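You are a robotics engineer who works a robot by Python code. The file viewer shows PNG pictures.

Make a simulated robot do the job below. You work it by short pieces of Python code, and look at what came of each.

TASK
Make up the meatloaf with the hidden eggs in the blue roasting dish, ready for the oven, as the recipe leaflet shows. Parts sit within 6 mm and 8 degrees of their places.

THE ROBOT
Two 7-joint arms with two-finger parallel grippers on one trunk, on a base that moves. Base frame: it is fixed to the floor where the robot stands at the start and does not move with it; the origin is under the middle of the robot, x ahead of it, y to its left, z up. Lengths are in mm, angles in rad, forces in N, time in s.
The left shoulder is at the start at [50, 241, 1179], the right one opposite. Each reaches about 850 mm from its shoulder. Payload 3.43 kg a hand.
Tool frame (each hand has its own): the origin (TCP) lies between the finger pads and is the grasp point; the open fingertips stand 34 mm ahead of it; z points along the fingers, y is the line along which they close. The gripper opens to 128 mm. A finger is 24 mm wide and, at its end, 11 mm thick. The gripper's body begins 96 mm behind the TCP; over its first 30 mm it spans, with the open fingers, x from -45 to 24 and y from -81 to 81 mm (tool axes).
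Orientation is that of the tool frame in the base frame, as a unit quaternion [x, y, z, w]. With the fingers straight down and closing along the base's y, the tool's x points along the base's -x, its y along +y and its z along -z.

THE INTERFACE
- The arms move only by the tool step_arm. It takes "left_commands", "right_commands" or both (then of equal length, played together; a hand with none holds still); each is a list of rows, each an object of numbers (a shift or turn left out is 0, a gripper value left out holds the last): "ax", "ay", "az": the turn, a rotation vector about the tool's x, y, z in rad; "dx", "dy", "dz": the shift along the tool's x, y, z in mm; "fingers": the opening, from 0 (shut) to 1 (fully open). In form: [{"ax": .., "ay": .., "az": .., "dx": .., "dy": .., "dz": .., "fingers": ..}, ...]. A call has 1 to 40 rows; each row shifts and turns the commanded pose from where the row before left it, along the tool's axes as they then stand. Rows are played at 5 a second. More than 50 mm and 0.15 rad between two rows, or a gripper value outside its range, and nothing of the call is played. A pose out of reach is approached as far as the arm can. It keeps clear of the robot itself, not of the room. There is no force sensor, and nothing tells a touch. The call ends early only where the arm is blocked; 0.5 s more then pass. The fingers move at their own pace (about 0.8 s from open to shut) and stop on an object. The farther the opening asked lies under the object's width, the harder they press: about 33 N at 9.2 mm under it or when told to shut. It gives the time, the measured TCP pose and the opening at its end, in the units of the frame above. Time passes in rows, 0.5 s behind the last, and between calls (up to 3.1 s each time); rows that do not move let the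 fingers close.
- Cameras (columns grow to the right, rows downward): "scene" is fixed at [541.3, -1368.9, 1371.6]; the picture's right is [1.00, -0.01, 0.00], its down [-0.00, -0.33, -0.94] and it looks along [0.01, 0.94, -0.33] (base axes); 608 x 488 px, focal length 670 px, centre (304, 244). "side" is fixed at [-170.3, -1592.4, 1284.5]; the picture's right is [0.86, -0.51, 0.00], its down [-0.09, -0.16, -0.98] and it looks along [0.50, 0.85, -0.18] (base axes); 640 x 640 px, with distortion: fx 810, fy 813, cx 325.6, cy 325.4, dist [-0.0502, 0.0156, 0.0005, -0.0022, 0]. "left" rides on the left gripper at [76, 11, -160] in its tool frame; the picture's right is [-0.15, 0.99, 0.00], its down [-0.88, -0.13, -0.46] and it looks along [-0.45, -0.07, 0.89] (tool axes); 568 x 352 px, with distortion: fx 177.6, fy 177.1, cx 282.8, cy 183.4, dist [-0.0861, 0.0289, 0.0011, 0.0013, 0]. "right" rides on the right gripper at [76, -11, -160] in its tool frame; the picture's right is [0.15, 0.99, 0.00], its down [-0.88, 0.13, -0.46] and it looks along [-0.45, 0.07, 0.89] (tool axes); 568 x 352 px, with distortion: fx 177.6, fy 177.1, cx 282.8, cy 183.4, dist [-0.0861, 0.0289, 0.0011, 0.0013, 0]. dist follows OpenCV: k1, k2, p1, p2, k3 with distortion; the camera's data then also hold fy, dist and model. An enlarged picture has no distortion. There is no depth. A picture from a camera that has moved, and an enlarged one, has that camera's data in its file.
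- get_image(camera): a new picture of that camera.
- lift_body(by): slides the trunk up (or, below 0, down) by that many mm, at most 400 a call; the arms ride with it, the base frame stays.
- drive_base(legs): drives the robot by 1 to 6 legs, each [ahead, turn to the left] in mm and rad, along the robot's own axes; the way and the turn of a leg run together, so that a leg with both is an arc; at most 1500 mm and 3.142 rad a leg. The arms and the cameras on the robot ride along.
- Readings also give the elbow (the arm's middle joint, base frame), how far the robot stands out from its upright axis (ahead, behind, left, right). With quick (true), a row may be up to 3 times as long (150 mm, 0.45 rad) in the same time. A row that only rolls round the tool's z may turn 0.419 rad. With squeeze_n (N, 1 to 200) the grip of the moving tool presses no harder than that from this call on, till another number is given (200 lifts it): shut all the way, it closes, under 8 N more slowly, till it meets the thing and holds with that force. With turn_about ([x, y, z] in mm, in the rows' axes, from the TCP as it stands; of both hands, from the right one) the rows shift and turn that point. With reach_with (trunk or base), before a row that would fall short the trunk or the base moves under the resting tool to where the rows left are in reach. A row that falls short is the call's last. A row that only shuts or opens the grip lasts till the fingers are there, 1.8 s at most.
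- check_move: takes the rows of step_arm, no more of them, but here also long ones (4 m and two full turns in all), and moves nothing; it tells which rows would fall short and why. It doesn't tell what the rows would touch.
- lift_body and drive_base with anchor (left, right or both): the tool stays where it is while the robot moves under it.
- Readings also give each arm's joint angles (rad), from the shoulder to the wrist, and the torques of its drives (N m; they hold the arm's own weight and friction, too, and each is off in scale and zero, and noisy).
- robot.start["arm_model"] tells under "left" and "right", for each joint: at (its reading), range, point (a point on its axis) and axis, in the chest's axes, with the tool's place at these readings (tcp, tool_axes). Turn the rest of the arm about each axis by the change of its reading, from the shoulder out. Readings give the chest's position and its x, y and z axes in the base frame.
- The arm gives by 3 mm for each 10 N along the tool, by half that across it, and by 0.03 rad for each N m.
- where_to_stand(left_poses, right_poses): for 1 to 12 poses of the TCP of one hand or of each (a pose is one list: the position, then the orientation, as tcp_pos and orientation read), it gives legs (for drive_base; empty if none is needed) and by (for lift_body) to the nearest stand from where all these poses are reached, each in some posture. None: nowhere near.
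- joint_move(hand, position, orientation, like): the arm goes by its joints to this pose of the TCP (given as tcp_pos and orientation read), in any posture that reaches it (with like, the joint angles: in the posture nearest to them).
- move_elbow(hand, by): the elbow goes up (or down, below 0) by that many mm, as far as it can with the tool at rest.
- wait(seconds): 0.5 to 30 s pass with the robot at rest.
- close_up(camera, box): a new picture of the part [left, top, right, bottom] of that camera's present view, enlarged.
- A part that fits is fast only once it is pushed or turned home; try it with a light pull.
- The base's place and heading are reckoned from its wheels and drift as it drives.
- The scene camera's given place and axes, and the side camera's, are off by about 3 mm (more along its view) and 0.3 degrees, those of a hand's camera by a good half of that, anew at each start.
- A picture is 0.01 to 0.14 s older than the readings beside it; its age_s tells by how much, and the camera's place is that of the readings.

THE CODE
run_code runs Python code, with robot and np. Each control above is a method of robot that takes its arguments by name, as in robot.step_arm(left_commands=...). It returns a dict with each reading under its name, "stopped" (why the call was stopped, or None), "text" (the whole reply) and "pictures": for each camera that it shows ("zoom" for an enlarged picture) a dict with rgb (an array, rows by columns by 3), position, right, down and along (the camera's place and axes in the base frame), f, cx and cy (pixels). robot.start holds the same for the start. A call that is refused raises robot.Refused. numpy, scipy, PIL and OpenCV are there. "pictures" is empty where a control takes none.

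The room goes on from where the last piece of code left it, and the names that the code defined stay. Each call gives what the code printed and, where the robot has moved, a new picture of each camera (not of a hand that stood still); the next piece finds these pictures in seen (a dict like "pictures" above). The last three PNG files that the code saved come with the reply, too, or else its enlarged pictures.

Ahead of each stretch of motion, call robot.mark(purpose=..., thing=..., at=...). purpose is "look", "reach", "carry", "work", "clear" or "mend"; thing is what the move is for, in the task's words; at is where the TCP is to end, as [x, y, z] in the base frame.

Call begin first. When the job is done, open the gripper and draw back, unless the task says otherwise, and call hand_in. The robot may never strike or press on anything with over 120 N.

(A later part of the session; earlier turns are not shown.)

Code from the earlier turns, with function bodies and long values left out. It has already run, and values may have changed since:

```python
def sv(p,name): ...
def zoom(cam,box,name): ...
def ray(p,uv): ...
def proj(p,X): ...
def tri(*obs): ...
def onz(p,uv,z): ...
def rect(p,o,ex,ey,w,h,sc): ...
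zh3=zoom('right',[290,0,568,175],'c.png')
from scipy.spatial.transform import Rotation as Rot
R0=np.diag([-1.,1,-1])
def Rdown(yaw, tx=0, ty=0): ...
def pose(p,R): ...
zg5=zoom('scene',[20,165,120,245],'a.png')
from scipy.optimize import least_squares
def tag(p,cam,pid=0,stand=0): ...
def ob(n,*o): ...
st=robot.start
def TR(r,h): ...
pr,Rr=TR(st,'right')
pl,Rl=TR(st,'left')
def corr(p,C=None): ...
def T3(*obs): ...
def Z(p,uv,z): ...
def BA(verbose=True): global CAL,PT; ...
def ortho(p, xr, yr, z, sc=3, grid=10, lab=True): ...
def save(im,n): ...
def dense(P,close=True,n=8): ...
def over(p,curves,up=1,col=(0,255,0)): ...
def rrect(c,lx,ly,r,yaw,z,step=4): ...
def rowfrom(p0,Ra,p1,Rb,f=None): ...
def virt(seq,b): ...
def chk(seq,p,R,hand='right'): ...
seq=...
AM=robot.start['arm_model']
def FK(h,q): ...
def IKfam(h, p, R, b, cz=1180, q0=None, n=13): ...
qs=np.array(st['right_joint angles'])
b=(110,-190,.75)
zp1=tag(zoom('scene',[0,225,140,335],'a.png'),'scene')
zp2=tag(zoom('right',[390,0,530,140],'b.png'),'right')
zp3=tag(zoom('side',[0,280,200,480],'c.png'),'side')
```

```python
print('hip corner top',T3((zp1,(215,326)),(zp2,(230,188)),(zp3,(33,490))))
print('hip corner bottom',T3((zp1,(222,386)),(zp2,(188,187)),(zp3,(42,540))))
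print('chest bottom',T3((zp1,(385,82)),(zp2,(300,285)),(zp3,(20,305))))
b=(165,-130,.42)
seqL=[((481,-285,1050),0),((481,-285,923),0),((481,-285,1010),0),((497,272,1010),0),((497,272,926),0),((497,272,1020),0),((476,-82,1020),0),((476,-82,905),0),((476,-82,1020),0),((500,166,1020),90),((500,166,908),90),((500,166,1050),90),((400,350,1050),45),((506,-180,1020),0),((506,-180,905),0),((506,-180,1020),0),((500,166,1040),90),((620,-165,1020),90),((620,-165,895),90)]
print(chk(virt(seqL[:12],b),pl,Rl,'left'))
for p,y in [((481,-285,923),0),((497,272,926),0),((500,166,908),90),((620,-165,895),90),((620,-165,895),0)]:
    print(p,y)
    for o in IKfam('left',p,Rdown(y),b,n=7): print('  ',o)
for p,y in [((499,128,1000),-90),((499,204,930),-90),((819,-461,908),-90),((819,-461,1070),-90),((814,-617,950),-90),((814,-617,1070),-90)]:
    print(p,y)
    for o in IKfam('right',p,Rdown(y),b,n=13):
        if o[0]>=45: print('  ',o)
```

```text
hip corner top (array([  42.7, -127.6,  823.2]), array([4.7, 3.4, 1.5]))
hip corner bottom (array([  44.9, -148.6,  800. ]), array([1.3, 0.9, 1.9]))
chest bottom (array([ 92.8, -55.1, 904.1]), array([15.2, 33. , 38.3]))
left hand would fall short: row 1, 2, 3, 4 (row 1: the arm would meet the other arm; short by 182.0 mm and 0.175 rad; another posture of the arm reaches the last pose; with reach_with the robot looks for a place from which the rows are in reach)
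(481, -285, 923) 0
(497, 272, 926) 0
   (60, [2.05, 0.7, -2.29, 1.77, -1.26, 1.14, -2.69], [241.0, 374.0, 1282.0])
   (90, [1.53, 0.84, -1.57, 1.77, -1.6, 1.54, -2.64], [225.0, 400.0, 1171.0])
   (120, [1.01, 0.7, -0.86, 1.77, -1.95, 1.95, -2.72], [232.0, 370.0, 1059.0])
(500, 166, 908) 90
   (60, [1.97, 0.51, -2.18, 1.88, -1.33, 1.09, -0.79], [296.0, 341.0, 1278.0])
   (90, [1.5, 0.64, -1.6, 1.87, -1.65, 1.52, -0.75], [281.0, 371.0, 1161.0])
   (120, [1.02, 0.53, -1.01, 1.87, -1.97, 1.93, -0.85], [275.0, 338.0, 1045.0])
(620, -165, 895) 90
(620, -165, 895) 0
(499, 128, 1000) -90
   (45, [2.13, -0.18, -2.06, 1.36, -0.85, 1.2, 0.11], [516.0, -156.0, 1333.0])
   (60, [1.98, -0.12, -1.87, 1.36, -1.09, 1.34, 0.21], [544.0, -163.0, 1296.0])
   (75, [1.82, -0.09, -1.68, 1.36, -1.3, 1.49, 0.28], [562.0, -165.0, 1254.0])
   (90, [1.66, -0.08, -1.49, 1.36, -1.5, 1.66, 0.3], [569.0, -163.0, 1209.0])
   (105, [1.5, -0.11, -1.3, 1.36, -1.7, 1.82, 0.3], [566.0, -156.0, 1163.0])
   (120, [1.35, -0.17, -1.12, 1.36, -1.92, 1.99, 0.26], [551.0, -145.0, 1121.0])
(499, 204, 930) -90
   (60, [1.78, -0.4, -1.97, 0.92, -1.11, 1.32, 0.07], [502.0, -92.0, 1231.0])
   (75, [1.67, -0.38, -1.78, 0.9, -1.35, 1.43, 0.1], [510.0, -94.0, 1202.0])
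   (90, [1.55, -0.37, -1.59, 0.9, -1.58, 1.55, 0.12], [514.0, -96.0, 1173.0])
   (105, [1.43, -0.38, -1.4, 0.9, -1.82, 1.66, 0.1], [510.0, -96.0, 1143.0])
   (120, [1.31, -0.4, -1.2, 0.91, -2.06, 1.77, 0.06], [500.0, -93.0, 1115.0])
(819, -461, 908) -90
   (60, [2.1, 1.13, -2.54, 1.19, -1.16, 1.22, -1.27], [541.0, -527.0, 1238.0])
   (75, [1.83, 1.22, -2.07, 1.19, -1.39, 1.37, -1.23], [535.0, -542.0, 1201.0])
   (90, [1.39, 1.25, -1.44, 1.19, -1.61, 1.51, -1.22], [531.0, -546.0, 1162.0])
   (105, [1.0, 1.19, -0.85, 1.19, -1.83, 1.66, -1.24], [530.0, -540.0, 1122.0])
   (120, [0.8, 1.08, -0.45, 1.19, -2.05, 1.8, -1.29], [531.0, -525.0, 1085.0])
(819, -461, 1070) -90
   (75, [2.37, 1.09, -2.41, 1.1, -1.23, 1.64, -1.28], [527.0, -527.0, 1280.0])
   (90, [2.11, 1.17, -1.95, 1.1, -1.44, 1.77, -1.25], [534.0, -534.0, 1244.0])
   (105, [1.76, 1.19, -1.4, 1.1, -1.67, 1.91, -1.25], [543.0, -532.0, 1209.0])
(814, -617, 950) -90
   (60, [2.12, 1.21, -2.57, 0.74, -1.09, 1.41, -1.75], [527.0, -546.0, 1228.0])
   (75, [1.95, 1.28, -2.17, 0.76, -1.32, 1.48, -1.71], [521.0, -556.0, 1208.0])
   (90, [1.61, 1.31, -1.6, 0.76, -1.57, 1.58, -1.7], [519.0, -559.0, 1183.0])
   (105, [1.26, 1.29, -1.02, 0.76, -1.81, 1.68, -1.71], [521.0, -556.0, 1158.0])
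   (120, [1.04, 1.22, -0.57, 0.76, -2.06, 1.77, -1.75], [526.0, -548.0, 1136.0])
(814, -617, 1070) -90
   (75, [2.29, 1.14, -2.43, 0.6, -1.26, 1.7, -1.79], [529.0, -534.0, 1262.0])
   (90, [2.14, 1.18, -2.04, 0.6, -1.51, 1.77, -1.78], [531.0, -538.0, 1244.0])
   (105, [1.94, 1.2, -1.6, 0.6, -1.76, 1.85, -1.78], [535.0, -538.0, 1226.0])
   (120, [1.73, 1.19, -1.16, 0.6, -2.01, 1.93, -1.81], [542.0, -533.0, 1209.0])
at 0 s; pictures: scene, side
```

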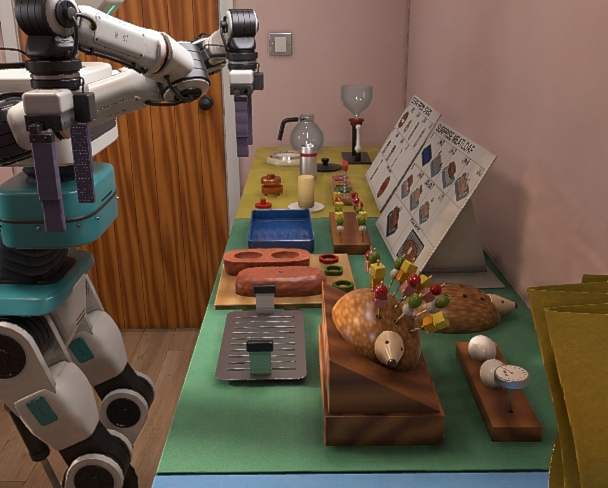

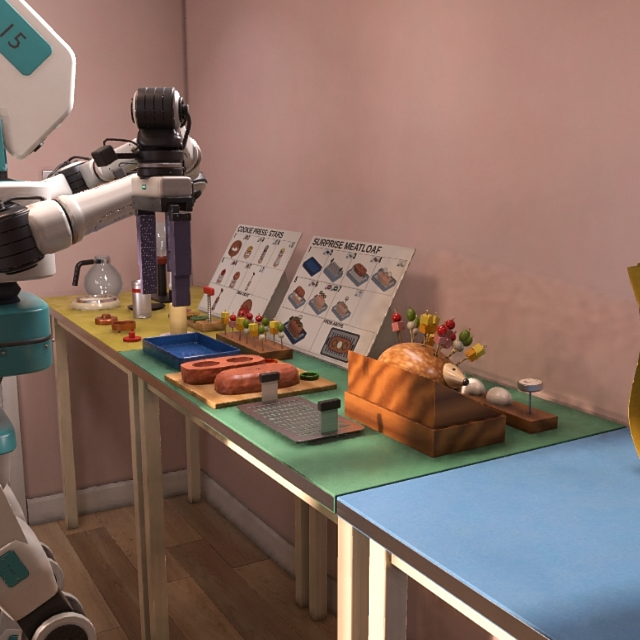

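```python
for tgt in [(430,-497,1110),(470,-497,1100)]:
    fam=[o for o in IKfam('right',tgt,Rdown(180.6),(0,0,0),n=13) if o[1][2]<0 and o[1][0]>0]
    print(tgt,fam)
    q1=np.array(fam[-1][1]);q2=q1.copy();q2[4]+=np.pi;q2[5]*=-1
    for q in (q1,q2):
        print('to',q)
        for t in np.linspace(0,1,7):
            p,R,pts=FK('right',qs+(q-qs)*t);print('   ',np.round(p+[0,0,1180]),np.round(R[:,2],2),np.round(pts[3]+[0,0,1180]))
b=(150,-170,.58)
for p,y in [((499,211,975),-90),((499,204,1050),-90),((506,-180,905),0),((506,-180,1000),0),((819,-461,908),-90),((814,-617,1070),-90)]:
    print(p,y)
    for o in IKfam('right',p,Rdown(y),b,n=13):
        if o[0]>=45: print('  ',o)
```

```text
(430, -497, 1110) [(75, [2.67, 1.1, -2.57, 1.42, -1.16, 1.68, 0.1], [134.0, -512.0, 1307.0]), (90, [2.41, 1.21, -2.14, 1.43, -1.33, 1.83, 0.16], [142.0, -525.0, 1265.0]), (105, [1.91, 1.25, -1.47, 1.43, -1.52, 2.0, 0.18], [159.0, -529.0, 1220.0])]
to [ 1.91  1.25 -1.47  1.43 -1.52  2.    0.18]
    [ 222. -461. 1133.] [-0. -0. -1.] [ 344. -204. 1272.]
    [  91. -445. 1242.] [-0.33 -0.04 -0.94] [ 342. -272. 1281.]
    [  31. -333. 1338.] [-0.54  0.19 -0.82] [ 327. -337. 1284.]
    [ 102. -204. 1386.] [-0.45  0.52 -0.73] [ 300. -396. 1279.]
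    [ 272. -170. 1357.] [-0.12  0.64 -0.76] [ 263. -450. 1267.]
    [ 422. -285. 1252.] [ 0.13  0.41 -0.9 ] [ 216. -495. 1247.]
    [ 431. -496. 1111.] [ 0.  0. -1.] [ 159. -529. 1221.]
to [ 1.91        1.25       -1.47        1.43        1.62159265 -2.
  0.18      ]
    [ 222. -461. 1133.] [-0. -0. -1.] [ 344. -204. 1272.]
    [  73. -612. 1338.] [-0.41 -0.74 -0.53] [ 342. -272. 1281.]
    [ -18. -501. 1626.] [-0.75 -0.52  0.41] [ 327. -337. 1284.]
    [ 136. -254. 1770.] [-0.31  0.31  0.9 ] [ 300. -396. 1279.]
    [ 438. -162. 1643.] [0.59 0.67 0.45] [ 263. -450. 1267.]
    [ 580. -308. 1346.] [ 0.8   0.31 -0.51] [ 216. -495. 1247.]
    [ 431. -495. 1111.] [ 0.  0. -1.] [ 159. -529. 1221.]
(470, -497, 1100) [(75, [2.44, 1.03, -2.39, 1.26, -1.18, 1.67, 0.06], [171.0, -501.0, 1300.0]), (90, [2.17, 1.12, -1.94, 1.26, -1.38, 1.82, 0.11], [180.0, -512.0, 1260.0]), (105, [1.82, 1.14, -1.41, 1.26, -1.59, 1.97, 0.12], [193.0, -514.0, 1219.0])]
to [ 1.82  1.14 -1.41  1.26 -1.59  1.97  0.12]
    [ 222. -461. 1133.] [-0. -0. -1.] [ 344. -204. 1272.]
    [  96. -448. 1247.] [-0.38 -0.04 -0.93] [ 344. -266. 1277.]
    [  41. -336. 1356.] [-0.62  0.2  -0.76] [ 333. -326. 1277.]
    [ 120. -200. 1410.] [-0.54  0.56 -0.63] [ 312. -382. 1270.]
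    [ 302. -158. 1372.] [-0.17  0.71 -0.68] [ 282. -433. 1258.]
    [ 461. -274. 1248.] [ 0.12  0.47 -0.87] [ 242. -478. 1241.]
    [ 469. -500. 1100.] [ 0. -0. -1.] [ 192. -515. 1219.]
to [ 1.82        1.14       -1.41        1.26        1.55159265 -1.97
  0.12      ]
    [ 222. -461. 1133.] [-0. -0. -1.] [ 344. -204. 1272.]
    [  89. -614. 1341.] [-0.41 -0.75 -0.53] [ 344. -266. 1277.]
    [  23. -516. 1638.] [-0.7  -0.57  0.44] [ 333. -326. 1277.]
    [ 190. -277. 1782.] [-0.24  0.23  0.94] [ 312. -382. 1270.]
    [ 488. -177. 1644.] [0.62 0.63 0.47] [ 282. -433. 1258.]
    [ 621. -310. 1335.] [ 0.8   0.32 -0.51] [ 242. -478. 1241.]
    [ 469. -500. 1100.] [ 0. -0. -1.] [ 192. -515. 1219.]
(499, 211, 975) -90
   (45, [1.9, -0.4, -2.17, 0.74, -0.81, 1.36, -0.04], [474.0, -84.0, 1261.0])
   (60, [1.82, -0.35, -1.96, 0.74, -1.06, 1.44, 0.02], [488.0, -88.0, 1242.0])
   (75, [1.72, -0.33, -1.75, 0.74, -1.31, 1.53, 0.06], [497.0, -90.0, 1219.0])
   (90, [1.62, -0.32, -1.53, 0.74, -1.55, 1.62, 0.07], [501.0, -89.0, 1196.0])
   (105, [1.53, -0.33, -1.32, 0.74, -1.8, 1.72, 0.06], [498.0, -87.0, 1172.0])
   (120, [1.43, -0.37, -1.11, 0.74, -2.05, 1.81, 0.03], [490.0, -83.0, 1150.0])
(499, 204, 1050) -90
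   (45, [2.03, -0.37, -2.1, 0.72, -0.77, 1.49, -0.05], [469.0, -95.0, 1295.0])
   (60, [1.94, -0.34, -1.88, 0.72, -1.02, 1.56, 0.0], [483.0, -96.0, 1277.0])
   (75, [1.85, -0.32, -1.67, 0.72, -1.26, 1.65, 0.04], [493.0, -95.0, 1256.0])
   (90, [1.75, -0.32, -1.45, 0.72, -1.51, 1.74, 0.06], [497.0, -92.0, 1234.0])
   (105, [1.66, -0.34, -1.23, 0.72, -1.75, 1.83, 0.06], [495.0, -87.0, 1211.0])
   (120, [1.57, -0.38, -1.02, 0.72, -2.01, 1.92, 0.03], [488.0, -81.0, 1191.0])
(506, -180, 905) 0
   (60, [2.18, 0.81, -2.41, 2.44, -1.57, 1.03, -1.11], [602.0, -419.0, 1296.0])
   (75, [1.88, 0.96, -2.08, 2.44, -1.64, 1.28, -1.12], [613.0, -446.0, 1230.0])
   (90, [1.46, 1.03, -1.62, 2.44, -1.72, 1.52, -1.15], [611.0, -461.0, 1159.0])
   (105, [1.01, 0.98, -1.14, 2.44, -1.81, 1.77, -1.19], [596.0, -462.0, 1087.0])
   (120, [0.69, 0.84, -0.78, 2.44, -1.91, 2.01, -1.27], [570.0, -448.0, 1021.0])
(506, -180, 1000) 0
   (45, [2.7, 0.66, -2.57, 2.42, -1.03, 0.97, -1.42], [526.0, -430.0, 1400.0])
   (60, [2.51, 0.84, -2.34, 2.42, -1.16, 1.17, -1.3], [562.0, -454.0, 1346.0])
   (75, [2.18, 0.98, -1.98, 2.42, -1.27, 1.4, -1.21], [592.0, -464.0, 1281.0])
   (90, [1.74, 1.02, -1.5, 2.42, -1.36, 1.64, -1.15], [610.0, -461.0, 1211.0])
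   (105, [1.31, 0.95, -1.05, 2.42, -1.43, 1.89, -1.11], [616.0, -443.0, 1140.0])
(819, -461, 908) -90
   (75, [2.17, 1.4, -2.42, 1.3, -1.41, 1.35, -1.15], [543.0, -563.0, 1205.0])
   (90, [1.13, 1.44, -1.17, 1.3, -1.61, 1.52, -1.14], [539.0, -568.0, 1162.0])
   (105, [0.54, 1.32, -0.39, 1.3, -1.82, 1.67, -1.16], [537.0, -562.0, 1118.0])
   (120, [0.43, 1.17, -0.07, 1.3, -2.04, 1.82, -1.22], [538.0, -545.0, 1078.0])
(814, -617, 1070) -90
   (45, [-0.29, 2.09, -0.34, 0.83, -0.76, 1.49, -1.79], [524.0, -540.0, 1316.0])
   (60, [-0.23, 1.99, -0.15, 0.83, -1.01, 1.57, -1.72], [520.0, -556.0, 1295.0])
   (105, [2.42, 1.44, -2.09, 0.83, -1.72, 1.88, -1.65], [530.0, -574.0, 1218.0])
   (120, [1.64, 1.44, -1.07, 0.83, -1.97, 1.98, -1.68], [540.0, -567.0, 1193.0])
at 0 s; pictures: none, as the robot has not moved
```

```python
LAST=st;PID=[0];STAND=[0]
def show(r):
    for h in('left','right'):
        p,R=TR(r,h);e=Rot.from_matrix(R@R0.T).as_euler('zxy',degrees=True)
        print(h,p,'yaw,tx,ty',np.round(e,2),'w',r[h+'_grip_width'],'q',np.round(r[h+'_joint angles'],2).tolist(),'elbow',r[h+'_elbow'])
    print('t',r['clock'],'stopped',r['stopped'],'chest',r['chest position'],'base',r['robot x, y, heading'])
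def upd(r):
    global LAST
    LAST=r;PID[0]+=1;show(r);return r
robot.mark(purpose='reach',thing='rack',at=[483,-497,923])
try:
    r=robot.joint_move(hand='right',position=[430,-497,1110],orientation=Rot.from_matrix(Rdown(180.6)).as_quat().tolist(),like=[2.41,1.21,-2.14,1.43,-1.33,1.83,0.16])
    upd(r);print(r['text'])
except robot.Refused as e: print('refused',e)
```

```text
refused it found no way there; nothing moved
at 0 s; pictures: scene, side
```

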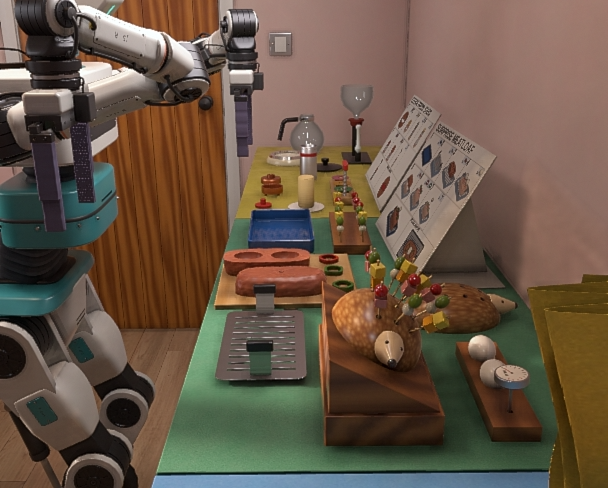

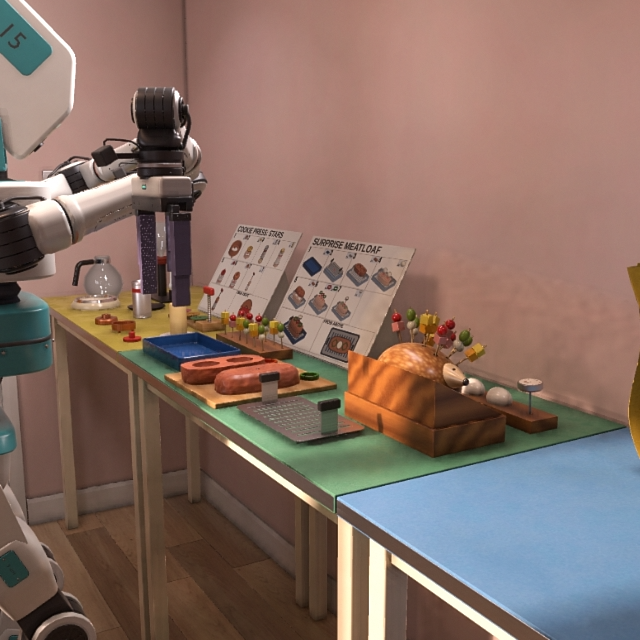

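```python
def FKv(h,Q):
    m=AM[h];N=len(Q);R=np.tile(np.eye(3),(N,1,1));t=np.zeros((N,3));pts=[]
    for i in range(7):
        a=np.array(m['axis'][i]);a=a/np.linalg.norm(a);c=np.array(m['point'][i]);pts.append(R@c+t)
        Ri=Rot.from_rotvec(a*(Q[:,i:i+1]-m['at'][i])).as_matrix();t=np.einsum('nij,nj->ni',R,c-Ri@c)+t;R=R@Ri
    return R@np.array(m['tcp'])+t+[0,0,1180],R@np.array(m['tool_axes']).T,[p+[0,0,1180] for p in pts]
def devi(qa,qb,h='right'):
    T=np.linspace(0,1,21)[:,None];P,R,pts=FKv(h,qa+(qb-qa)*T);a,b=P[0],P[-1];u=b-a
    s=np.clip((P-a)@u/(u@u+1e-9),0,1);d=np.linalg.norm(P-a-s[:,None]*u,axis=1)
    return d.max(),min(a[2],b[2])-P[:,2].min(),P,R,pts
from scipy.optimize import minimize
lo,hi=np.array(AM['right']['range']).T
for tgt in [(483,-497,1000),(450,-497,1050),(480,-560,1050),(520,-450,1100)]:
  for j3 in(-.3,-.7):
    def cost(q):
        d,sink,P,R,pts=devi(qs,q);lean=np.degrees(np.arccos(-R[-1][2,2]))
        return (np.linalg.norm(P[-1]-tgt)/10)**2+(max(d-180,0)/3)**2+(max(sink-30,0)/3)**2+(lean/10)**2
    bd=[(a+.08,b_-.08) for a,b_ in zip(lo,hi)];bd[2]=(-2.4,j3)
    r=minimize(cost,[1,.9,-.8,1.3,-1,1.7,.2],bounds=bd,method='L-BFGS-B')
    d,sink,P,R,pts=devi(qs,r.x);print(tgt,j3,np.round(r.x,2),round(d),round(sink),np.round(P[-1]),np.round(R[-1][:,2],2),'elbow',np.round(pts[3][-1]))
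```

```text
(483, -497, 1000) -0.3 [ 0.45  0.54 -0.3   1.89  2.55  1.93  2.42] 182 0 [ 487. -492.  995.] [ 0.26 -0.89 -0.38] elbow [ 184. -395.  946.]
(483, -497, 1000) -0.7 [ 0.32  0.68 -0.7   1.79  2.04  1.93  2.92] 190 0 [ 455. -468.  995.] [ 0.29 -0.93  0.23] elbow [ 144. -427.  949.]
(450, -497, 1050) -0.3 [ 0.35  0.69 -0.3   2.14  2.58  1.93  2.29] 181 0 [ 459. -491. 1042.] [ 0.39 -0.88 -0.26] elbow [ 152. -434.  959.]
(450, -497, 1050) -0.7 [ 0.28  0.81 -0.7   1.98  2.05  1.93  2.92] 187 0 [ 436. -468. 1035.] [ 0.36 -0.89  0.27] elbow [ 126. -457.  970.]
(480, -560, 1050) -0.3 [ 0.6   0.64 -0.3   1.71  2.54  1.93  2.69] 182 0 [ 491. -561. 1046.] [ 0.12 -0.95 -0.29] elbow [ 208. -422.  982.]
(480, -560, 1050) -0.7 [ 0.47  0.74 -0.7   1.48  1.93  1.93  2.92] 198 0 [ 463. -539. 1046.] [ 0.07 -0.88  0.48] elbow [ 171. -442.  976.]
(520, -450, 1100) -0.3 [ 0.67  0.45 -0.3   1.96  2.55  1.93  2.14] 181 0 [ 528. -447. 1095.] [ 0.44 -0.82 -0.35] elbow [ 241. -370.  971.]
(520, -450, 1100) -0.7 [ 0.57  0.53 -0.7   1.78  1.93  1.93  2.92] 191 0 [ 494. -419. 1093.] [ 0.25 -0.93  0.27] elbow [ 211. -387.  958.]
at 0 s; pictures: none, as the robot has not moved
```

```python
for ty in (0,-15,-30,-45):
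  for yaw in (0,):
    R=Rdown(yaw,0,ty)
    seq=[(np.array(p,float),R) for p in[(483,-497,1000),(483,-497,923),(483,-497,1000),(490,-350,1000),(495,-200,1000),(502,60,1000),(502,60,926)]]
    print(ty,yaw,np.round(R[:,2],2),chk(seq,pr,Rr))
for far in [(640,-330,1100),(560,-540,1100),(450,-680,1050)]:
    seq=[(np.array(p,float),Rdown(0)) for p in[far,(620,-240,1100),(502,60,1000),(502,60,926),(483,-497,1000),(483,-497,923)]]
    print(far,chk(seq,pr,Rr))
```

```text
0 0 [ 0.  0. -1.] right hand would fall short: row 4, 5, 6, 7 (row 4: the arm would meet the robot's body; short by 66.0 mm and 0.0 rad; another posture of the arm reaches the last pose; with reach_with the robot looks for a place from which the rows are in reach)
-15 0 [ 0.26  0.   -0.97] right hand would fall short: row 4, 5, 6, 7 (row 4: the arm would meet the robot's body; short by 95.0 mm and 0.0 rad; the last pose is in reach with the trunk moved by -350.0 mm; with reach_with the robot looks for a place from which the rows are in reach)
-30 0 [ 0.5   0.   -0.87] right hand would fall short: row 4, 5, 6, 7 (row 4: the arm would meet the robot's body; short by 104.0 mm and 0.0 rad; no clear posture reaches the last pose from here; it does with the base 100.0 mm ahead and 0.0 to the left; it does with the tool turned by [0.227, 0.0, 0.122] rad about the base axes; with reach_with the robot looks for a place from which the rows are in reach)
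-45 0 [ 0.71  0.   -0.71] right hand would fall short: row 4, 5, 6, 7 (row 4: the arm would meet the robot's body; short by 99.0 mm and 0.0 rad; another posture of the arm reaches the last pose; with reach_with the robot looks for a place from which the rows are in reach)
(640, -330, 1100) right hand would fall short: row 1, 2, 3, 4, 5 (row 1: the arm would meet the robot's body; short by 314.0 mm and 0.0 rad; another posture of the arm reaches the last pose; with reach_with the robot looks for a place from which the rows are in reach)
(560, -540, 1100) right hand would fall short: row 3, 4, 5, 6 (row 3: the arm would meet the robot's body; short by 332.0 mm and 0.0 rad; another posture of the arm reaches the last pose; with reach_with the robot looks for a place from which the rows are in reach)
(450, -680, 1050) right hand would fall short: row 3, 4, 5, 6 (row 3: the arm would meet the robot's body; short by 333.0 mm and 0.0 rad; another posture of the arm reaches the last pose; with reach_with the robot looks for a place from which the rows are in reach)
at 0 s; pictures: scene, side
```

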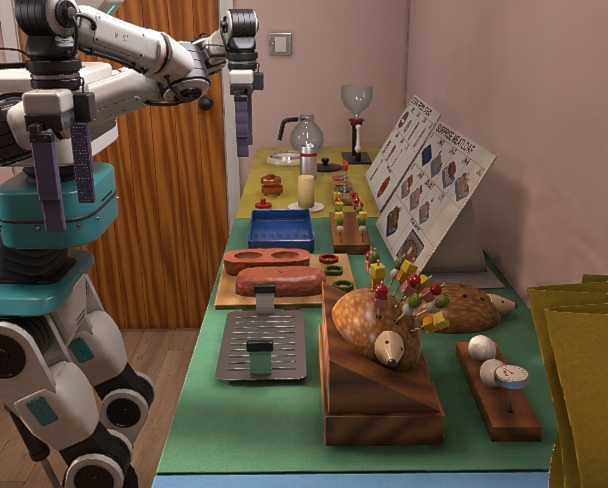

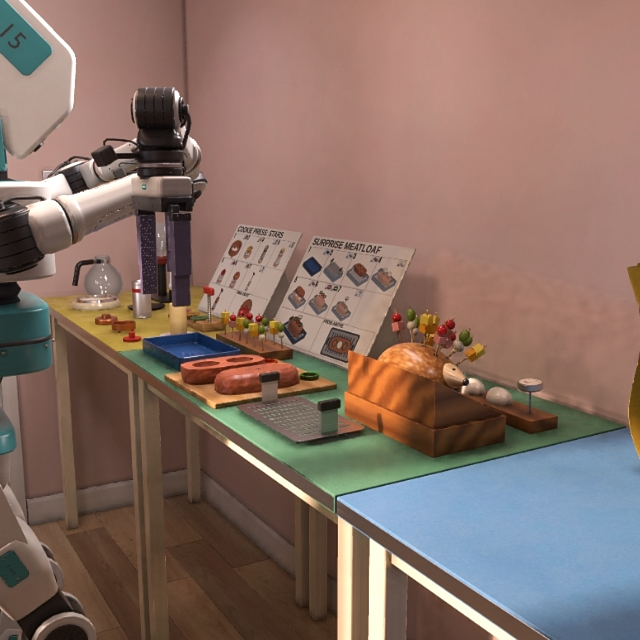

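```python
fam=[o for o in IKfam('right',(483,-497,1010),Rdown(180.6),(0,0,0),n=13) if o[1][2]<0 and o[1][0]>0];print(fam)
qe=np.array([o for o in fam if o[0]==105][0][1])
def plen(P): return np.linalg.norm(np.diff(P,axis=0),axis=1).sum()
def cost(q):
    d1,s1,P1_,R1,pt1=devi(qs,q);d2,s2,P2_,R2,pt2=devi(q,qe)
    lean=np.degrees(np.arccos(np.clip(-R1[-1][2,2],-1,1)))
    P=np.vstack([P1_,P2_])
    return (plen(P1_)+plen(P2_))/20+(max(d1-170,0)/3)**2+(max(d2-170,0)/3)**2+(max(s1-20,0)/3)**2+(max(s2-20,0)/3)**2+(lean/30)**2+(max(P[:,0].max()-490,0)/3)**2+(max(1000-P[:,2].min(),0)/3)**2
bd=[(a+.1,b_-.1) for a,b_ in zip(lo,hi)]
res=[]
for g in ([.9,.5,0,1.5,0,1.8,.6],[.7,.4,.3,1.8,.2,1.8,.6],[1,.8,-.3,1.2,-.5,1.8,.4]):
    r=minimize(cost,g,bounds=bd,method='L-BFGS-B');res.append(r);print(r.fun,np.round(r.x,2))
qm=min(res,key=lambda r:r.fun).x
for a,b_ in((qs,qm),(qm,qe)):
    d,s,P,R,pts=devi(a,b_);print(d,s,plen(P))
    for i in range(0,21,4): print('  ',np.round(P[i]),np.round(R[i][:,2],2),np.round(R[i][:,0],2),np.round(pts[3][i]),np.round(pts[5][i]))
```

```text
[(75, [2.18, 1.1, -2.26, 1.32, -1.28, 1.51, 0.1], [183.0, -511.0, 1258.0]), (90, [1.84, 1.17, -1.74, 1.32, -1.49, 1.67, 0.13], [185.0, -519.0, 1214.0]), (105, [1.45, 1.15, -1.17, 1.32, -1.7, 1.84, 0.13], [193.0, -517.0, 1170.0]), (120, [1.16, 1.06, -0.71, 1.32, -1.92, 1.99, 0.09], [206.0, -505.0, 1129.0])]
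50.187834934627084 [ 0.66  1.83  0.18  2.41 -0.48  1.91  0.61]
50.18656223703259 [ 0.66  1.83  0.19  2.41 -0.48  1.91  0.78]
50.18931663976727 [ 0.67  1.83  0.18  2.41 -0.48  1.91  0.4 ]
170.24861752396416 5.242875876273047 558.561561600622
   [ 222. -461. 1133.] [-0. -0. -1.] [-1. -0.  0.] [ 344. -204. 1272.] [ 223. -461. 1369.]
   [  67. -445. 1141.] [-0.35  0.19 -0.92] [-0.78  0.48  0.4 ] [ 348. -325. 1203.] [ 150. -490. 1357.]
   [  -3. -361. 1195.] [-0.44  0.46 -0.77] [-0.24  0.77  0.6 ] [ 292. -433. 1146.] [ 102. -469. 1376.]
   [  26. -277. 1228.] [-0.31  0.6  -0.73] [0.37 0.79 0.49] [ 194. -512. 1131.] [ 100. -420. 1401.]
   [  99. -248. 1204.] [-0.17  0.5  -0.85] [0.79 0.58 0.18] [  90. -549. 1172.] [ 139. -366. 1405.]
   [ 144. -290. 1146.] [-0.2   0.15 -0.97] [ 0.96  0.25 -0.16] [  15. -540. 1258.] [ 191. -326. 1374.]
56.038564368328444 0.0 440.26986685528857
   [ 144. -290. 1146.] [-0.2   0.15 -0.97] [ 0.96  0.25 -0.16] [  15. -540. 1258.] [ 191. -326. 1374.]
   [ 229. -319. 1153.] [-0.05  0.32 -0.95] [0.98 0.18 0.01] [  37. -549. 1220.] [ 241. -394. 1376.]
   [ 311. -359. 1137.] [ 0.05  0.38 -0.92] [0.99 0.1  0.09] [  69. -551. 1189.] [ 300. -450. 1354.]
   [ 384. -402. 1098.] [ 0.09  0.35 -0.93] [0.99 0.03 0.1 ] [ 109. -546. 1170.] [ 364. -485. 1318.]
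   [ 442. -445. 1049.] [ 0.06  0.22 -0.97] [1.   0.01 0.07] [ 152. -534. 1164.] [ 427. -497. 1278.]
   [ 483. -496. 1011.] [-0.   -0.01 -1.  ] [ 1.    0.01 -0.  ] [ 193. -517. 1170.] [ 483. -495. 1247.]
at 0 s; pictures: none, as the robot has not moved
```

```python
qe=np.array([1.3,1.11,-0.94,1.32,-1.81,1.92,0.11])
def cost(q):
    d1,s1,P1_,R1,pt1=devi(qs,q);d2,s2,P2_,R2,pt2=devi(q,qe)
    lean=np.degrees(np.arccos(np.clip(-R1[-1][2,2],-1,1)))
    P=np.vstack([P1_,P2_])
    return (plen(P1_)+plen(P2_))/20+(max(d1-175,0)/3)**2+(max(d2-175,0)/3)**2+(max(s1-20,0)/3)**2+(max(s2-20,0)/3)**2+(lean/30)**2+(max(P[:,0].max()-540,0)/3)**2+(max(990-P[:,2].min(),0)/3)**2+(max(380-P1_[-1,0],0)/5)**2
res=[]
for g in ([.9,.5,0,1.5,0,1.8,.6],[.7,.4,.3,1.8,.2,1.8,.6],[1,.8,-.3,1.2,-.5,1.8,.4],[1.2,.5,.6,1.,.8,1.8,.4],[1.3,.7,0,.5,0,1.8,.4]):
    r=minimize(cost,g,bounds=bd,method='L-BFGS-B');res.append(r);print(r.fun,np.round(r.x,2))
qm=min(res,key=lambda r:r.fun).x
for a,b_ in((qs,qm),(qm,qe)):
    d,s,P,R,pts=devi(a,b_);print(d,s,plen(P))
    for i in range(0,21,4): print('  ',np.round(P[i]),np.round(R[i][:,2],2),np.round(R[i][:,0],2),np.round(pts[3][i]),np.round(pts[5][i]))
```

```text
50.815600433976364 [ 0.06  0.98  0.79  1.16 -1.09  1.91  0.6 ]
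50.81532984804689 [ 0.06  0.98  0.79  1.16 -1.09  1.91  0.76]
50.81588410030547 [ 0.06  0.98  0.79  1.16 -1.09  1.91  0.4 ]
50.81502364034959 [ 0.06  0.98  0.79  1.16 -1.09  1.91  0.91]
50.81589397224865 [ 0.06  0.98  0.79  1.16 -1.09  1.91  0.39]
175.5833454753087 0.0 688.5541684779429
   [ 222. -461. 1133.] [-0. -0. -1.] [-1. -0.  0.] [ 344. -204. 1272.] [ 223. -461. 1369.]
   [ 115. -467. 1157.] [-0.68  0.21 -0.7 ] [-0.69  0.15  0.71] [ 358. -275. 1164.] [ 276. -517. 1323.]
   [ 102. -455. 1251.] [-0.86  0.5  -0.04] [0.06 0.19 0.98] [ 320. -345. 1066.] [ 306. -573. 1260.]
   [ 205. -445. 1302.] [-0.44  0.78  0.45] [0.77 0.07 0.64] [ 242. -409. 1002.] [ 309. -628. 1196.]
   [ 338. -466. 1229.] [0.21 0.91 0.36] [ 0.98 -0.21 -0.04] [ 150. -464.  988.] [ 289. -680. 1144.]
   [ 379. -534. 1060.] [ 0.52  0.82 -0.24] [ 0.63 -0.56 -0.54] [  74. -507. 1022.] [ 256. -727. 1116.]
53.40647126940809 8.866551782838314 197.01751857637464
   [ 379. -534. 1060.] [ 0.52  0.82 -0.24] [ 0.63 -0.56 -0.54] [  74. -507. 1022.] [ 256. -727. 1116.]
   [ 424. -486. 1035.] [ 0.36  0.82 -0.44] [ 0.75 -0.54 -0.39] [ 115. -508. 1035.] [ 339. -680. 1139.]
   [ 454. -455. 1017.] [ 0.22  0.73 -0.65] [ 0.86 -0.46 -0.23] [ 150. -509. 1058.] [ 402. -626. 1171.]
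   [ 471. -446. 1005.] [ 0.11  0.54 -0.84] [ 0.94 -0.32 -0.09] [ 176. -509. 1086.] [ 446. -573. 1202.]
   [ 481. -461. 1002.] [ 0.04  0.28 -0.96] [ 0.99 -0.15 -0.  ] [ 193. -510. 1118.] [ 472. -527. 1228.]
   [ 483. -497. 1010.] [-0.01 -0.02 -1.  ] [ 1.    0.02 -0.01] [ 200. -512. 1151.] [ 484. -493. 1246.]
at 0 s; pictures: none, as the robot has not moved
```

```python
def IK1(h,p,R,sw,b=(0,0,0),cz=1180,g=None):
    Q=Rot.from_euler('z',-b[2]).as_matrix();pc=Q@(np.array(p,float)-[b[0],b[1],cz]);Rc=Q@R
    s=np.array(AM[h]['point'][1]);w=pc-Rc[:,2]*236;ax=(w-s)/np.linalg.norm(w-s);up=np.array([0,0,1.])-ax*ax[2];up/=np.linalg.norm(up);out=np.cross(ax,up)*(1 if h=='right' else -1)
    lo,hi=np.array(AM[h]['range']).T;sg=1 if h=='right' else -1
    e=np.cos(np.radians(sw))*up+np.sin(np.radians(sw))*out
    def f(q):
        t,Rt,pts=FK(h,q);v=pts[3]-s;v=v-ax*(v@ax);v/=np.linalg.norm(v)+1e-9
        return np.r_[t-pc,200*Rot.from_matrix(Rt.T@Rc).as_rotvec(),100*(v-e)]
    j=-sg*np.sign(sw)*np.radians(180-abs(sw));best=None
    for j7 in(0,2,-2):
        r=least_squares(f,np.clip([1.6,.5,j,1.,-sg*np.radians(sw),1.6,j7],lo+.01,hi-.01),bounds=(lo,hi),max_nfev=60)
        if best is None or r.cost<best.cost: best=r
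        if r.cost<1: break
    return best.x,best.cost
for p1,p2 in [((483,-497,1010),(483,-497,1010)),((500,-570,1020),(483,-497,1010)),((500,-600,1020),(483,-497,1010)),((500,-600,1020),(500,-570,1000)),((490,-620,1020),(490,-540,1000)),((500,-570,1020),(500,-570,1000))]:
  for sw1 in(-70,-100):
    q1,c1=IK1('right',p1,Rdown(0),sw1)
    for sw2 in (90,120):
        q2,c2=IK1('right',p2,Rdown(180),sw2)
        d,s,P,R,pts=devi(q1,q2);print(p1,p2,sw1,sw2,round(c1),round(c2),np.round(q1,2),np.round(q2,2),'dev',round(d),'sink',round(s),np.round(P[10]))
```

```text
(483, -497, 1010) (483, -497, 1010) -70 90 0 0 [ 1.89 -0.1   1.81  1.31  1.21  1.46  1.98] [ 1.84  1.17 -1.74  1.32 -1.49  1.67  0.14] dev 707 sink 0 [ 102. -315. 1578.]
(483, -497, 1010) (483, -497, 1010) -70 120 0 0 [ 1.89 -0.1   1.81  1.31  1.21  1.46  1.98] [ 1.16  1.06 -0.71  1.32 -1.92  1.99  0.1 ] dev 575 sink 0 [ 181. -416. 1493.]
(483, -497, 1010) (483, -497, 1010) -100 90 0 0 [ 1.57 -0.1   1.35  1.31  1.63  1.78  1.93] [ 1.84  1.17 -1.74  1.32 -1.49  1.67  0.14] dev 636 sink 0 [ 176. -287. 1525.]
(483, -497, 1010) (483, -497, 1010) -100 120 0 0 [ 1.57 -0.1   1.35  1.31  1.63  1.78  1.93] [ 1.16  1.06 -0.71  1.32 -1.92  1.99  0.1 ] dev 509 sink 0 [ 229. -375. 1434.]
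(500, -570, 1020) (483, -497, 1010) -70 90 0 0 [1.85 0.18 1.78 0.93 1.2  1.54 2.07] [ 1.84  1.17 -1.74  1.32 -1.49  1.67  0.14] dev 689 sink 0 [ 148. -371. 1598.]
(500, -570, 1020) (483, -497, 1010) -70 120 0 0 [1.85 0.18 1.78 0.93 1.2  1.54 2.07] [ 1.16  1.06 -0.71  1.32 -1.92  1.99  0.1 ] dev 566 sink 0 [ 210. -463. 1500.]
(500, -570, 1020) (483, -497, 1010) -100 90 0 0 [1.62 0.18 1.35 0.93 1.66 1.77 2.03] [ 1.84  1.17 -1.74  1.32 -1.49  1.67  0.14] dev 631 sink 0 [ 205. -348. 1556.]
(500, -570, 1020) (483, -497, 1010) -100 120 0 0 [1.62 0.18 1.35 0.93 1.66 1.77 2.03] [ 1.16  1.06 -0.71  1.32 -1.92  1.99  0.1 ] dev 512 sink 0 [ 245. -430. 1455.]
(500, -600, 1020) (483, -497, 1010) -70 90 0 0 [1.83 0.3  1.77 0.77 1.2  1.56 2.1 ] [ 1.84  1.17 -1.74  1.32 -1.49  1.67  0.14] dev 682 sink 0 [ 164. -402. 1602.]
(500, -600, 1020) (483, -497, 1010) -70 120 0 0 [1.83 0.3  1.77 0.77 1.2  1.56 2.1 ] [ 1.16  1.06 -0.71  1.32 -1.92  1.99  0.1 ] dev 562 sink 0 [ 219. -488. 1499.]
(500, -600, 1020) (483, -497, 1010) -100 90 0 0 [1.63 0.3  1.34 0.77 1.68 1.76 2.08] [ 1.84  1.17 -1.74  1.32 -1.49  1.67  0.14] dev 631 sink 0 [ 215. -380. 1567.]
(500, -600, 1020) (483, -497, 1010) -100 120 0 0 [1.63 0.3  1.34 0.77 1.68 1.76 2.08] [ 1.16  1.06 -0.71  1.32 -1.92  1.99  0.1 ] dev 517 sink 0 [ 249. -457. 1463.]
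(500, -600, 1020) (500, -570, 1000) -70 90 0 0 [1.83 0.3  1.77 0.77 1.2  1.56 2.1 ] [ 1.77  1.09 -1.7   0.96 -1.52  1.66 -0.14] dev 670 sink 0 [ 232. -439. 1612.]
(500, -600, 1020) (500, -570, 1000) -70 120 0 0 [1.83 0.3  1.77 0.77 1.2  1.56 2.1 ] [ 1.31  1.02 -0.83  0.96 -2.    1.9  -0.19] dev 568 sink 0 [ 267. -506. 1529.]
(500, -600, 1020) (500, -570, 1000) -100 90 0 0 [1.63 0.3  1.34 0.77 1.68 1.76 2.08] [ 1.77  1.09 -1.7   0.96 -1.52  1.66 -0.14] dev 623 sink 0 [ 279. -413. 1572.]
(500, -600, 1020) (500, -570, 1000) -100 120 0 0 [1.63 0.3  1.34 0.77 1.68 1.76 2.08] [ 1.31  1.02 -0.83  0.96 -2.    1.9  -0.19] dev 528 sink 0 [ 297. -472. 1491.]
(490, -620, 1020) (490, -540, 1000) -70 90 0 0 [1.83 0.36 1.76 0.71 1.2  1.57 2.09] [ 1.79  1.15 -1.72  1.14 -1.51  1.66 -0.01] dev 680 sink 0 [ 200. -436. 1608.]
(490, -620, 1020) (490, -540, 1000) -70 120 0 0 [1.83 0.36 1.76 0.71 1.2  1.57 2.09] [ 1.21  1.06 -0.74  1.14 -1.96  1.94 -0.06] dev 561 sink 0 [ 242. -511. 1511.]
(490, -620, 1020) (490, -540, 1000) -100 90 0 0 [1.64 0.36 1.34 0.71 1.69 1.75 2.07] [ 1.79  1.15 -1.72  1.14 -1.51  1.66 -0.01] dev 634 sink 0 [ 247. -413. 1572.]
(490, -620, 1020) (490, -540, 1000) -100 120 0 0 [1.64 0.36 1.34 0.71 1.69 1.75 2.07] [ 1.21  1.06 -0.74  1.14 -1.96  1.94 -0.06] dev 525 sink 0 [ 271. -479. 1477.]
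(500, -570, 1020) (500, -570, 1000) -70 90 0 0 [1.85 0.18 1.78 0.93 1.2  1.54 2.07] [ 1.77  1.09 -1.7   0.96 -1.52  1.66 -0.14] dev 680 sink 0 [ 215. -406. 1615.]
(500, -570, 1020) (500, -570, 1000) -70 120 0 0 [1.85 0.18 1.78 0.93 1.2  1.54 2.07] [ 1.31  1.02 -0.83  0.96 -2.    1.9  -0.19] dev 576 sink 0 [ 257. -480. 1534.]
(500, -570, 1020) (500, -570, 1000) -100 90 0 0 [1.62 0.18 1.35 0.93 1.66 1.77 2.03] [ 1.77  1.09 -1.7   0.96 -1.52  1.66 -0.14] dev 624 sink 0 [ 269. -377. 1567.]
(500, -570, 1020) (500, -570, 1000) -100 120 0 0 [1.62 0.18 1.35 0.93 1.66 1.77 2.03] [ 1.31  1.02 -0.83  0.96 -2.    1.9  -0.19] dev 528 sink 0 [ 292. -442. 1487.]
at 0 s; pictures: none, as the robot has not moved
```

```python
from scipy.spatial.transform import Slerp
def plan(p0,Ra,wps,v=45,w=0.135,n=None,blend=25,ease=2,f0=None):
    # wps: list of (p,R,fingers or None); returns poses at 5 Hz along a corner-rounded path
    P=[np.array(p0,float)]+[np.array(x[0],float) for x in wps];Rs=[Ra]+[x[1] for x in wps]
    L=[max(np.linalg.norm(P[i+1]-P[i])/v,Rot.from_matrix(Rs[i].T@Rs[i+1]).magnitude()/w,1e-3) for i in range(len(wps))]
    T=np.r_[0,np.cumsum(L)];sl=Slerp(T,Rot.from_matrix(Rs));P=np.array(P)
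    N=n or int(np.ceil(T[-1]+ease))
    sp=np.minimum(1,np.minimum(np.arange(1,N+1),np.arange(N,0,-1))/(ease+1.));t=np.cumsum(sp)/sp.sum()*T[-1]
    out=[]
    for ti in t:
        ti=min(ti,T[-1]);h=min(blend/v,ti,T[-1]-ti);ts=np.clip(ti+np.linspace(-h,h,9),0,T[-1])
        p=np.array([np.interp(ts,T,P[:,k]).mean() for k in range(3)])
        i=min(np.searchsorted(T,ti-1e-9)-1,len(wps)-1);i=max(i,0)
        out.append((p,sl(ti).as_matrix(),wps[i][2] if len(wps[i])>2 else None))
    return out
def torows(p,R,poses):
    rows=[]
    for p1,R1,f in poses: rows.append(rowfrom(p,R,p1,R1,f));p,R=p1,R1
    return rows
def mk(hand,wps,**k):
    p,R=TR(LAST,hand);return torows(p,R,plan(p,R,wps,**k))
def step(right=None,left=None,**k):
    a={}
    if right and left:
        n=max(len(right),len(left));right=right+[{'dx':0.}]*(n-len(right));left=left+[{'dx':0.}]*(n-len(left))
    if right: a['right_commands']=right
    if left: a['left_commands']=left
    r=robot.step_arm(**a,**k);upd(r)
    if r['stopped'] or 'short' in r['text']: print(r['text'])
    return r
def lean(R,az,deg):
    a=np.radians(az);return Rot.from_rotvec(np.radians(deg)*np.array([np.sin(a),-np.cos(a),0])).as_matrix()@R
RL=lean(Rdown(-30),-37,20);pL=np.array([495,-580,990.])
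print(np.round(RL[:,2],2))
for sw in(-70,-100,-140,-179,150,120):
    q,c=IK1('right',pL,RL,sw);print(sw,round(c),np.round(q,2),np.round(FKv('right',q[None])[2][3]))
# left park: camera aimed at the dish
pP=np.array([365,375,1065.]);RP=Rdown(0);cl=np.array([76,11,-160.]);dl=np.array([-0.45,-0.07,0.89])-0.12*np.array([-0.88,-0.13,-0.46])
for _ in range(20):
    d=np.array([490,125,920.])-(pP+RP@cl);RP=Rot.align_vectors([d],[RP@dl])[0].as_matrix()@RP
RP=Rot.from_rotvec(np.radians(0)*d/np.linalg.norm(d)).as_matrix()@RP
print(np.round(RP,2),pP+RP@cl)
for sw in(60,90,120):
    q,c=IK1('left',pP,RP,sw);print(sw,round(c),np.round(q,2),np.round(FKv('left',q[None])[2][3]))
rr=mk('right',[(pL,RL,0.36)]);ll=mk('left',[(pP,RP)],n=len(rr));print(len(rr))
print(robot.check_move(right_commands=rr,left_commands=ll)['text'])
```

```text
[ 0.27 -0.21 -0.94]
-70 0 [ 1.85 -0.05  1.81  1.47  1.52  1.13  2.23] [[ 350. -246. 1261.]]
-100 0 [ 1.51 -0.06  1.39  1.47  1.89  1.48  2.28] [[ 360. -243. 1164.]]
-140 0 [1.09 0.14 0.87 1.47 2.44 1.87 2.54] [[ 327. -299. 1052.]]
-179 272 [0.88 0.36 0.57 1.47 2.86 2.01 2.83] [[ 282. -362. 1012.]]
150 0 [ 0.69  0.83  0.11  1.47 -2.6   1.94 -2.9 ] [[ 197. -472. 1033.]]
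120 0 [ 0.76  1.17 -0.35  1.47 -2.15  1.69 -2.63] [[ 151. -524. 1102.]]
[[-0.92  0.37  0.15]
 [ 0.13  0.64 -0.76]
 [-0.38 -0.68 -0.63]] [ 274.6226294   513.18411995 1130.06980772]
60 1068 [2.97 0.89 2.57 1.7  0.25 1.29 1.99] [[  99.  488. 1362.]]
90 3830 [2.97 1.01 2.57 1.64 0.23 1.33 1.97] [[  94.  509. 1331.]]
120 7968 [2.97 1.1  2.57 1.6  0.21 1.36 1.96] [[  89.  523. 1305.]]
10
left hand would fall short: row 8, 9, 10 (row 8: joint 7 at its end (1 is at the shoulder); short by 23.0 mm and 0.087 rad; another posture of the arm reaches the last pose; with reach_with the robot looks for a place from which the rows are in reach)
at 0 s; pictures: scene, side
```

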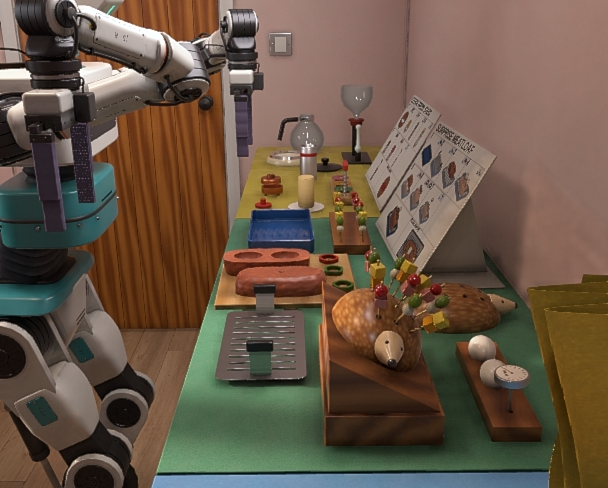

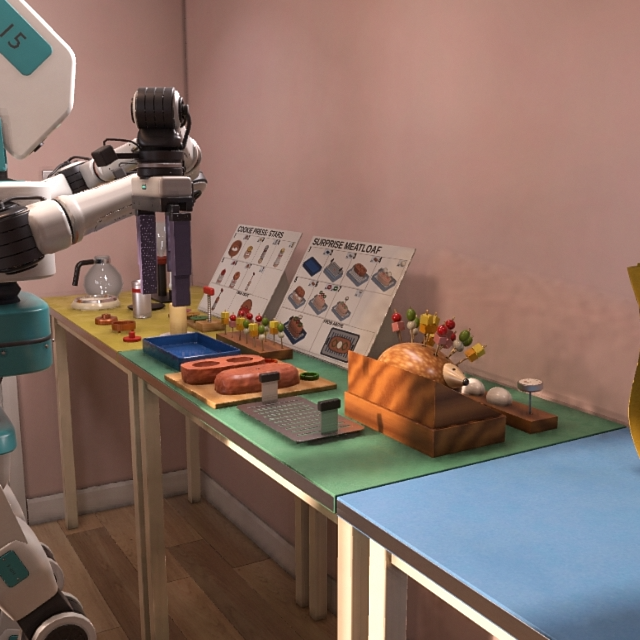

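```python
q_,c=IK1('right',(483,-497,1010),Rdown(180.6),100);qe=q_.copy();qe[4]+=np.pi;qe[5]*=-1;print(qe,np.round(FKv('right',qe[None])[1],2))
def cost(q,rep=False):
    d1,s1,P1_,R1,pt1=devi(qs,q);d2,s2,P2_,R2,pt2=devi(q,qe)
    P=np.vstack([P1_,P2_]);E=np.vstack([pt1[3],pt2[3]]);W=np.vstack([pt1[5],pt2[5]]);R=np.vstack([R1,R2])
    rot=sum(Rot.from_matrix(np.transpose(R[:-1],(0,2,1))@R[1:]).magnitude())
    hh=np.linalg.norm(P-[650,-500,1000],axis=1).min()
    return (plen(P1_)+plen(P2_))/20+rot*2+(max(d1-165,0)/3)**2+(max(d2-165,0)/3)**2+(max(s1-20,0)/3)**2+(max(s2-20,0)/3)**2+(max(P[:,0].max()-520,0)/3)**2+(max(1000-P[:,2].min(),0)/3)**2+(max(E[:,1].max()+200,0)/5)**2+(max(.3-q[1],0)*30)**2
res=[]
for g in ([.3,.5,0,1.9,1.5,0,.6],[.1,.6,0,2.2,1.,0,.6],[.5,.8,-.3,1.8,2,.5,.4],[.3,.5,.3,1.9,.3,-.5,.4],[0,.5,0,1.9,0,-.5,1]):
    r=minimize(cost,g,bounds=bd,method='L-BFGS-B');res.append(r);print(r.fun,np.round(r.x,2))
qm=min(res,key=lambda r:r.fun).x
for a,b_ in((qs,qm),(qm,qe)):
    d,s,P,R,pts=devi(a,b_);print(d,s,plen(P))
    for i in range(0,21,4): print('  ',np.round(P[i]),np.round(R[i][:,2],2),np.round(R[i][:,0],2),np.round(pts[3][i]),np.round(pts[5][i]))
```

```text
[ 1.57189586  1.16788805 -1.3538813   1.31571209  1.51533266 -1.78148233
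  0.13142274] [[[-1.   -0.01  0.  ]
  [-0.01  1.    0.  ]
  [-0.    0.   -1.  ]]]
957.0758482437394 [ 0.25 -0.09 -0.63  2.41  2.54  1.26  0.96]
957.0758744960125 [ 0.25 -0.09 -0.63  2.41  2.54  1.26  0.95]
957.0758486464815 [ 0.25 -0.09 -0.63  2.41  2.54  1.26  0.96]
67.8969134501296 [-0.47  1.23  1.32  0.58  2.37 -1.61  0.26]
67.89691340779366 [-0.47  1.23  1.32  0.58  2.37 -1.61  0.26]
153.87597609028137 14.228834715302128 694.1352420027396
   [ 222. -461. 1133.] [-0. -0. -1.] [-1. -0.  0.] [ 344. -204. 1272.] [ 223. -461. 1369.]
   [ 183. -704. 1133.] [-0.51 -0.64 -0.58] [-0.7  -0.09  0.71] [ 352. -292. 1130.] [ 302. -553. 1270.]
   [ 226. -870. 1174.] [-0.3  -0.95  0.12] [-0.06  0.15  0.99] [ 277. -375. 1016.] [ 296. -646. 1145.]
   [ 298. -923. 1172.] [ 0.35 -0.82  0.45] [0.34 0.56 0.76] [ 158. -448.  975.] [ 216. -729. 1065.]
   [ 324. -877. 1150.] [ 0.87 -0.35  0.35] [0.22 0.91 0.37] [  55. -505. 1016.] [ 119. -794. 1066.]
   [ 297. -771. 1149.] [0.96 0.27 0.08] [-0.28  0.95  0.12] [  16. -540. 1103.] [  70. -835. 1129.]
33.948463464285695 9.928943018642371 404.4933687725952
   [ 297. -771. 1149.] [0.96 0.27 0.08] [-0.28  0.95  0.12] [  16. -540. 1103.] [  70. -835. 1129.]
   [ 388. -683. 1078.] [ 0.84  0.52 -0.18] [-0.51  0.86  0.09] [  58. -537. 1087.] [ 190. -805. 1119.]
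   [ 451. -589. 1033.] [ 0.6   0.67 -0.44] [-0.73  0.68  0.03] [ 104. -533. 1088.] [ 309. -747. 1137.]
   [ 483. -516. 1009.] [ 0.33  0.63 -0.7 ] [-0.9   0.44 -0.03] [ 146. -527. 1106.] [ 404. -664. 1175.]
   [ 491. -484. 1000.] [ 0.12  0.38 -0.92] [-0.98  0.19 -0.05] [ 176. -522. 1141.] [ 462. -574. 1216.]
   [ 483. -497. 1010.] [ 0.  0. -1.] [-1.   -0.01 -0.  ] [ 190. -519. 1184.] [ 483. -497. 1246.]
at 0 s; pictures: none, as the robot has not moved
```

```python
import time
AX=np.array(AM['right']['axis']);AX/=np.linalg.norm(AX,axis=1)[:,None];PTS=np.array(AM['right']['point'])
def FKf(Q):
    # fast: tcp, tool z, elbow, wrist
    N=len(Q);X=np.tile(np.array([AM['right']['tcp'],PTS[5],PTS[3]]),(N,1,1)).astype(float);dq=Q-np.array(AM['right']['at'])
    for i in range(5,-1,-1):
        k=1 if i>=4 else (2 if i==3 else 3)
        v=X[:,:k]-PTS[i];a=AX[i];c=np.cos(dq[:,i])[:,None,None];s=np.sin(dq[:,i])[:,None,None]
        X[:,:k]=PTS[i]+v*c+np.cross(a,v)*s+a*(v@a)[...,None]*(1-c)
    return X+[0,0,1180]
TT=np.linspace(0,1,11)[None,:,None]
def seg(A,B):
    X=FKf((A[:,None]+(B-A)[:,None]*TT).reshape(-1,7)).reshape(len(A),11,3,3);P=X[:,:,0]
    a=P[:,:1];u=P[:,-1:]-a;s=np.clip(((P-a)*u).sum(-1)/((u*u).sum(-1)+1e-9),0,1);d=np.linalg.norm(P-a-s[...,None]*u,axis=-1).max(1)
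    sink=np.minimum(P[:,0,2],P[:,-1,2])-P[:,:,2].min(1)
    L=np.linalg.norm(np.diff(P,axis=1),axis=-1).sum(1);Lw=np.linalg.norm(np.diff(X[:,:,1],axis=1),axis=-1).sum(1)
    pen=np.maximum(d-170,0)*10+np.maximum(sink-30,0)*10+np.maximum(P[...,0].max(1)-520,0)*10+np.maximum(1000-P[...,2].min(1),0)*10+np.maximum(X[:,:,2,1].max(1)+200,0)*10
    pen+=np.maximum(260-np.linalg.norm(P-[50,-200,1150],axis=-1).min(1),0)*10
    return L+0.3*Lw+pen+25*np.abs(B-A)[:,:6].max(1)
from scipy.optimize import differential_evolution
qe_n=q_.copy()
sol={}
for nm,qe_ in(('flip',qe),('plain',qe_n)):
  for nv in(1,2):
    def f(x):
        x=x.T.reshape(-1,nv,6);N=len(x);Q=[np.tile(qs,(N,1))]+[np.c_[x[:,i],np.zeros(N)] for i in range(nv)]+[np.tile(qe_,(N,1))]
        return sum(seg(a,b_) for a,b_ in zip(Q[:-1],Q[1:]))
    t0=time.time();r=differential_evolution(f,bd[:6]*nv,vectorized=True,updating='deferred',popsize=25,maxiter=250,seed=1,polish=False,tol=1e-4,mutation=(.4,.9))
    sol[nm,nv]=r.x.reshape(nv,6);print(nm,nv,round(r.fun),np.round(r.x,2),round(time.time()-t0))
    Q=[qs]+[np.r_[x,0.6] for x in sol[nm,nv]]+[qe_]
    for a,b_ in zip(Q[:-1],Q[1:]):
        d,s,P,R,pts=devi(a,b_);print('  dev',round(d),round(s),'len',round(plen(P)),np.round(P[[7,14,20]]).tolist(),np.round(R[-1][:,2],2),np.round(pts[3][-1]))
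```

```text
flip 1 1579 [-0.27  1.33  0.88  0.66  2.71 -1.25] 1
  dev 172 5 len 713 [[225.0, -825.0, 1227.0], [389.0, -883.0, 1248.0], [394.0, -780.0, 1208.0]] [0.96 0.17 0.23] [  47. -546. 1120.]
  dev 42 11 len 427 [[495.0, -597.0, 1081.0], [504.0, -481.0, 1008.0], [483.0, -497.0, 1010.0]] [ 0.  0. -1.] [ 190. -519. 1184.]
flip 2 1229 [ 0.21 -0.17  0.69  2.24  2.04  0.23 -0.38  1.35  1.06  1.55  1.86 -1.32] 4
  dev 147 16 len 401 [[204.0, -604.0, 1136.0], [284.0, -643.0, 1194.0], [384.0, -566.0, 1176.0]] [ 0.41 -0.77  0.49] [ 130. -200.  883.]
  dev 32 0 len 122 [[435.0, -567.0, 1214.0], [466.0, -559.0, 1195.0], [460.0, -555.0, 1187.0]] [ 0.8   0.31 -0.51] [  40. -548. 1130.]
  dev 35 10 len 249 [[487.0, -509.0, 1066.0], [497.0, -465.0, 1005.0], [483.0, -497.0, 1010.0]] [ 0.  0. -1.] [ 190. -519. 1184.]
plain 1 1187 [ 0.39  0.93  0.38  1.69 -0.04  1.91] 1
  dev 170 3 len 453 [[83.0, -473.0, 1185.0], [108.0, -410.0, 1294.0], [235.0, -350.0, 1266.0]] [-0.51  0.84  0.2 ] [ 135. -494. 1021.]
  dev 160 0 len 533 [[367.0, -269.0, 1178.0], [460.0, -327.0, 1057.0], [483.0, -497.0, 1010.0]] [ 0. -0. -1.] [ 190. -519. 1184.]
plain 2 999 [ 0.96 -0.17  0.75  1.71  0.37  1.91  0.1   1.3   0.35  1.43 -0.5   1.91] 4
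  dev 40 1 len 114 [[186.0, -460.0, 1143.0], [182.0, -449.0, 1172.0], [211.0, -428.0, 1191.0]] [-1.   -0.08  0.02] [ 311. -204. 1015.]
  dev 85 0 len 264 [[221.0, -412.0, 1258.0], [295.0, -382.0, 1238.0], [339.0, -400.0, 1154.0]] [-0.02  0.97 -0.24] [  76. -542. 1105.]
  dev 75 10 len 284 [[401.0, -388.0, 1063.0], [450.0, -418.0, 1006.0], [483.0, -497.0, 1010.0]] [ 0. -0. -1.] [ 190. -519. 1184.]
at 0 s; pictures: none, as the robot has not moved
```

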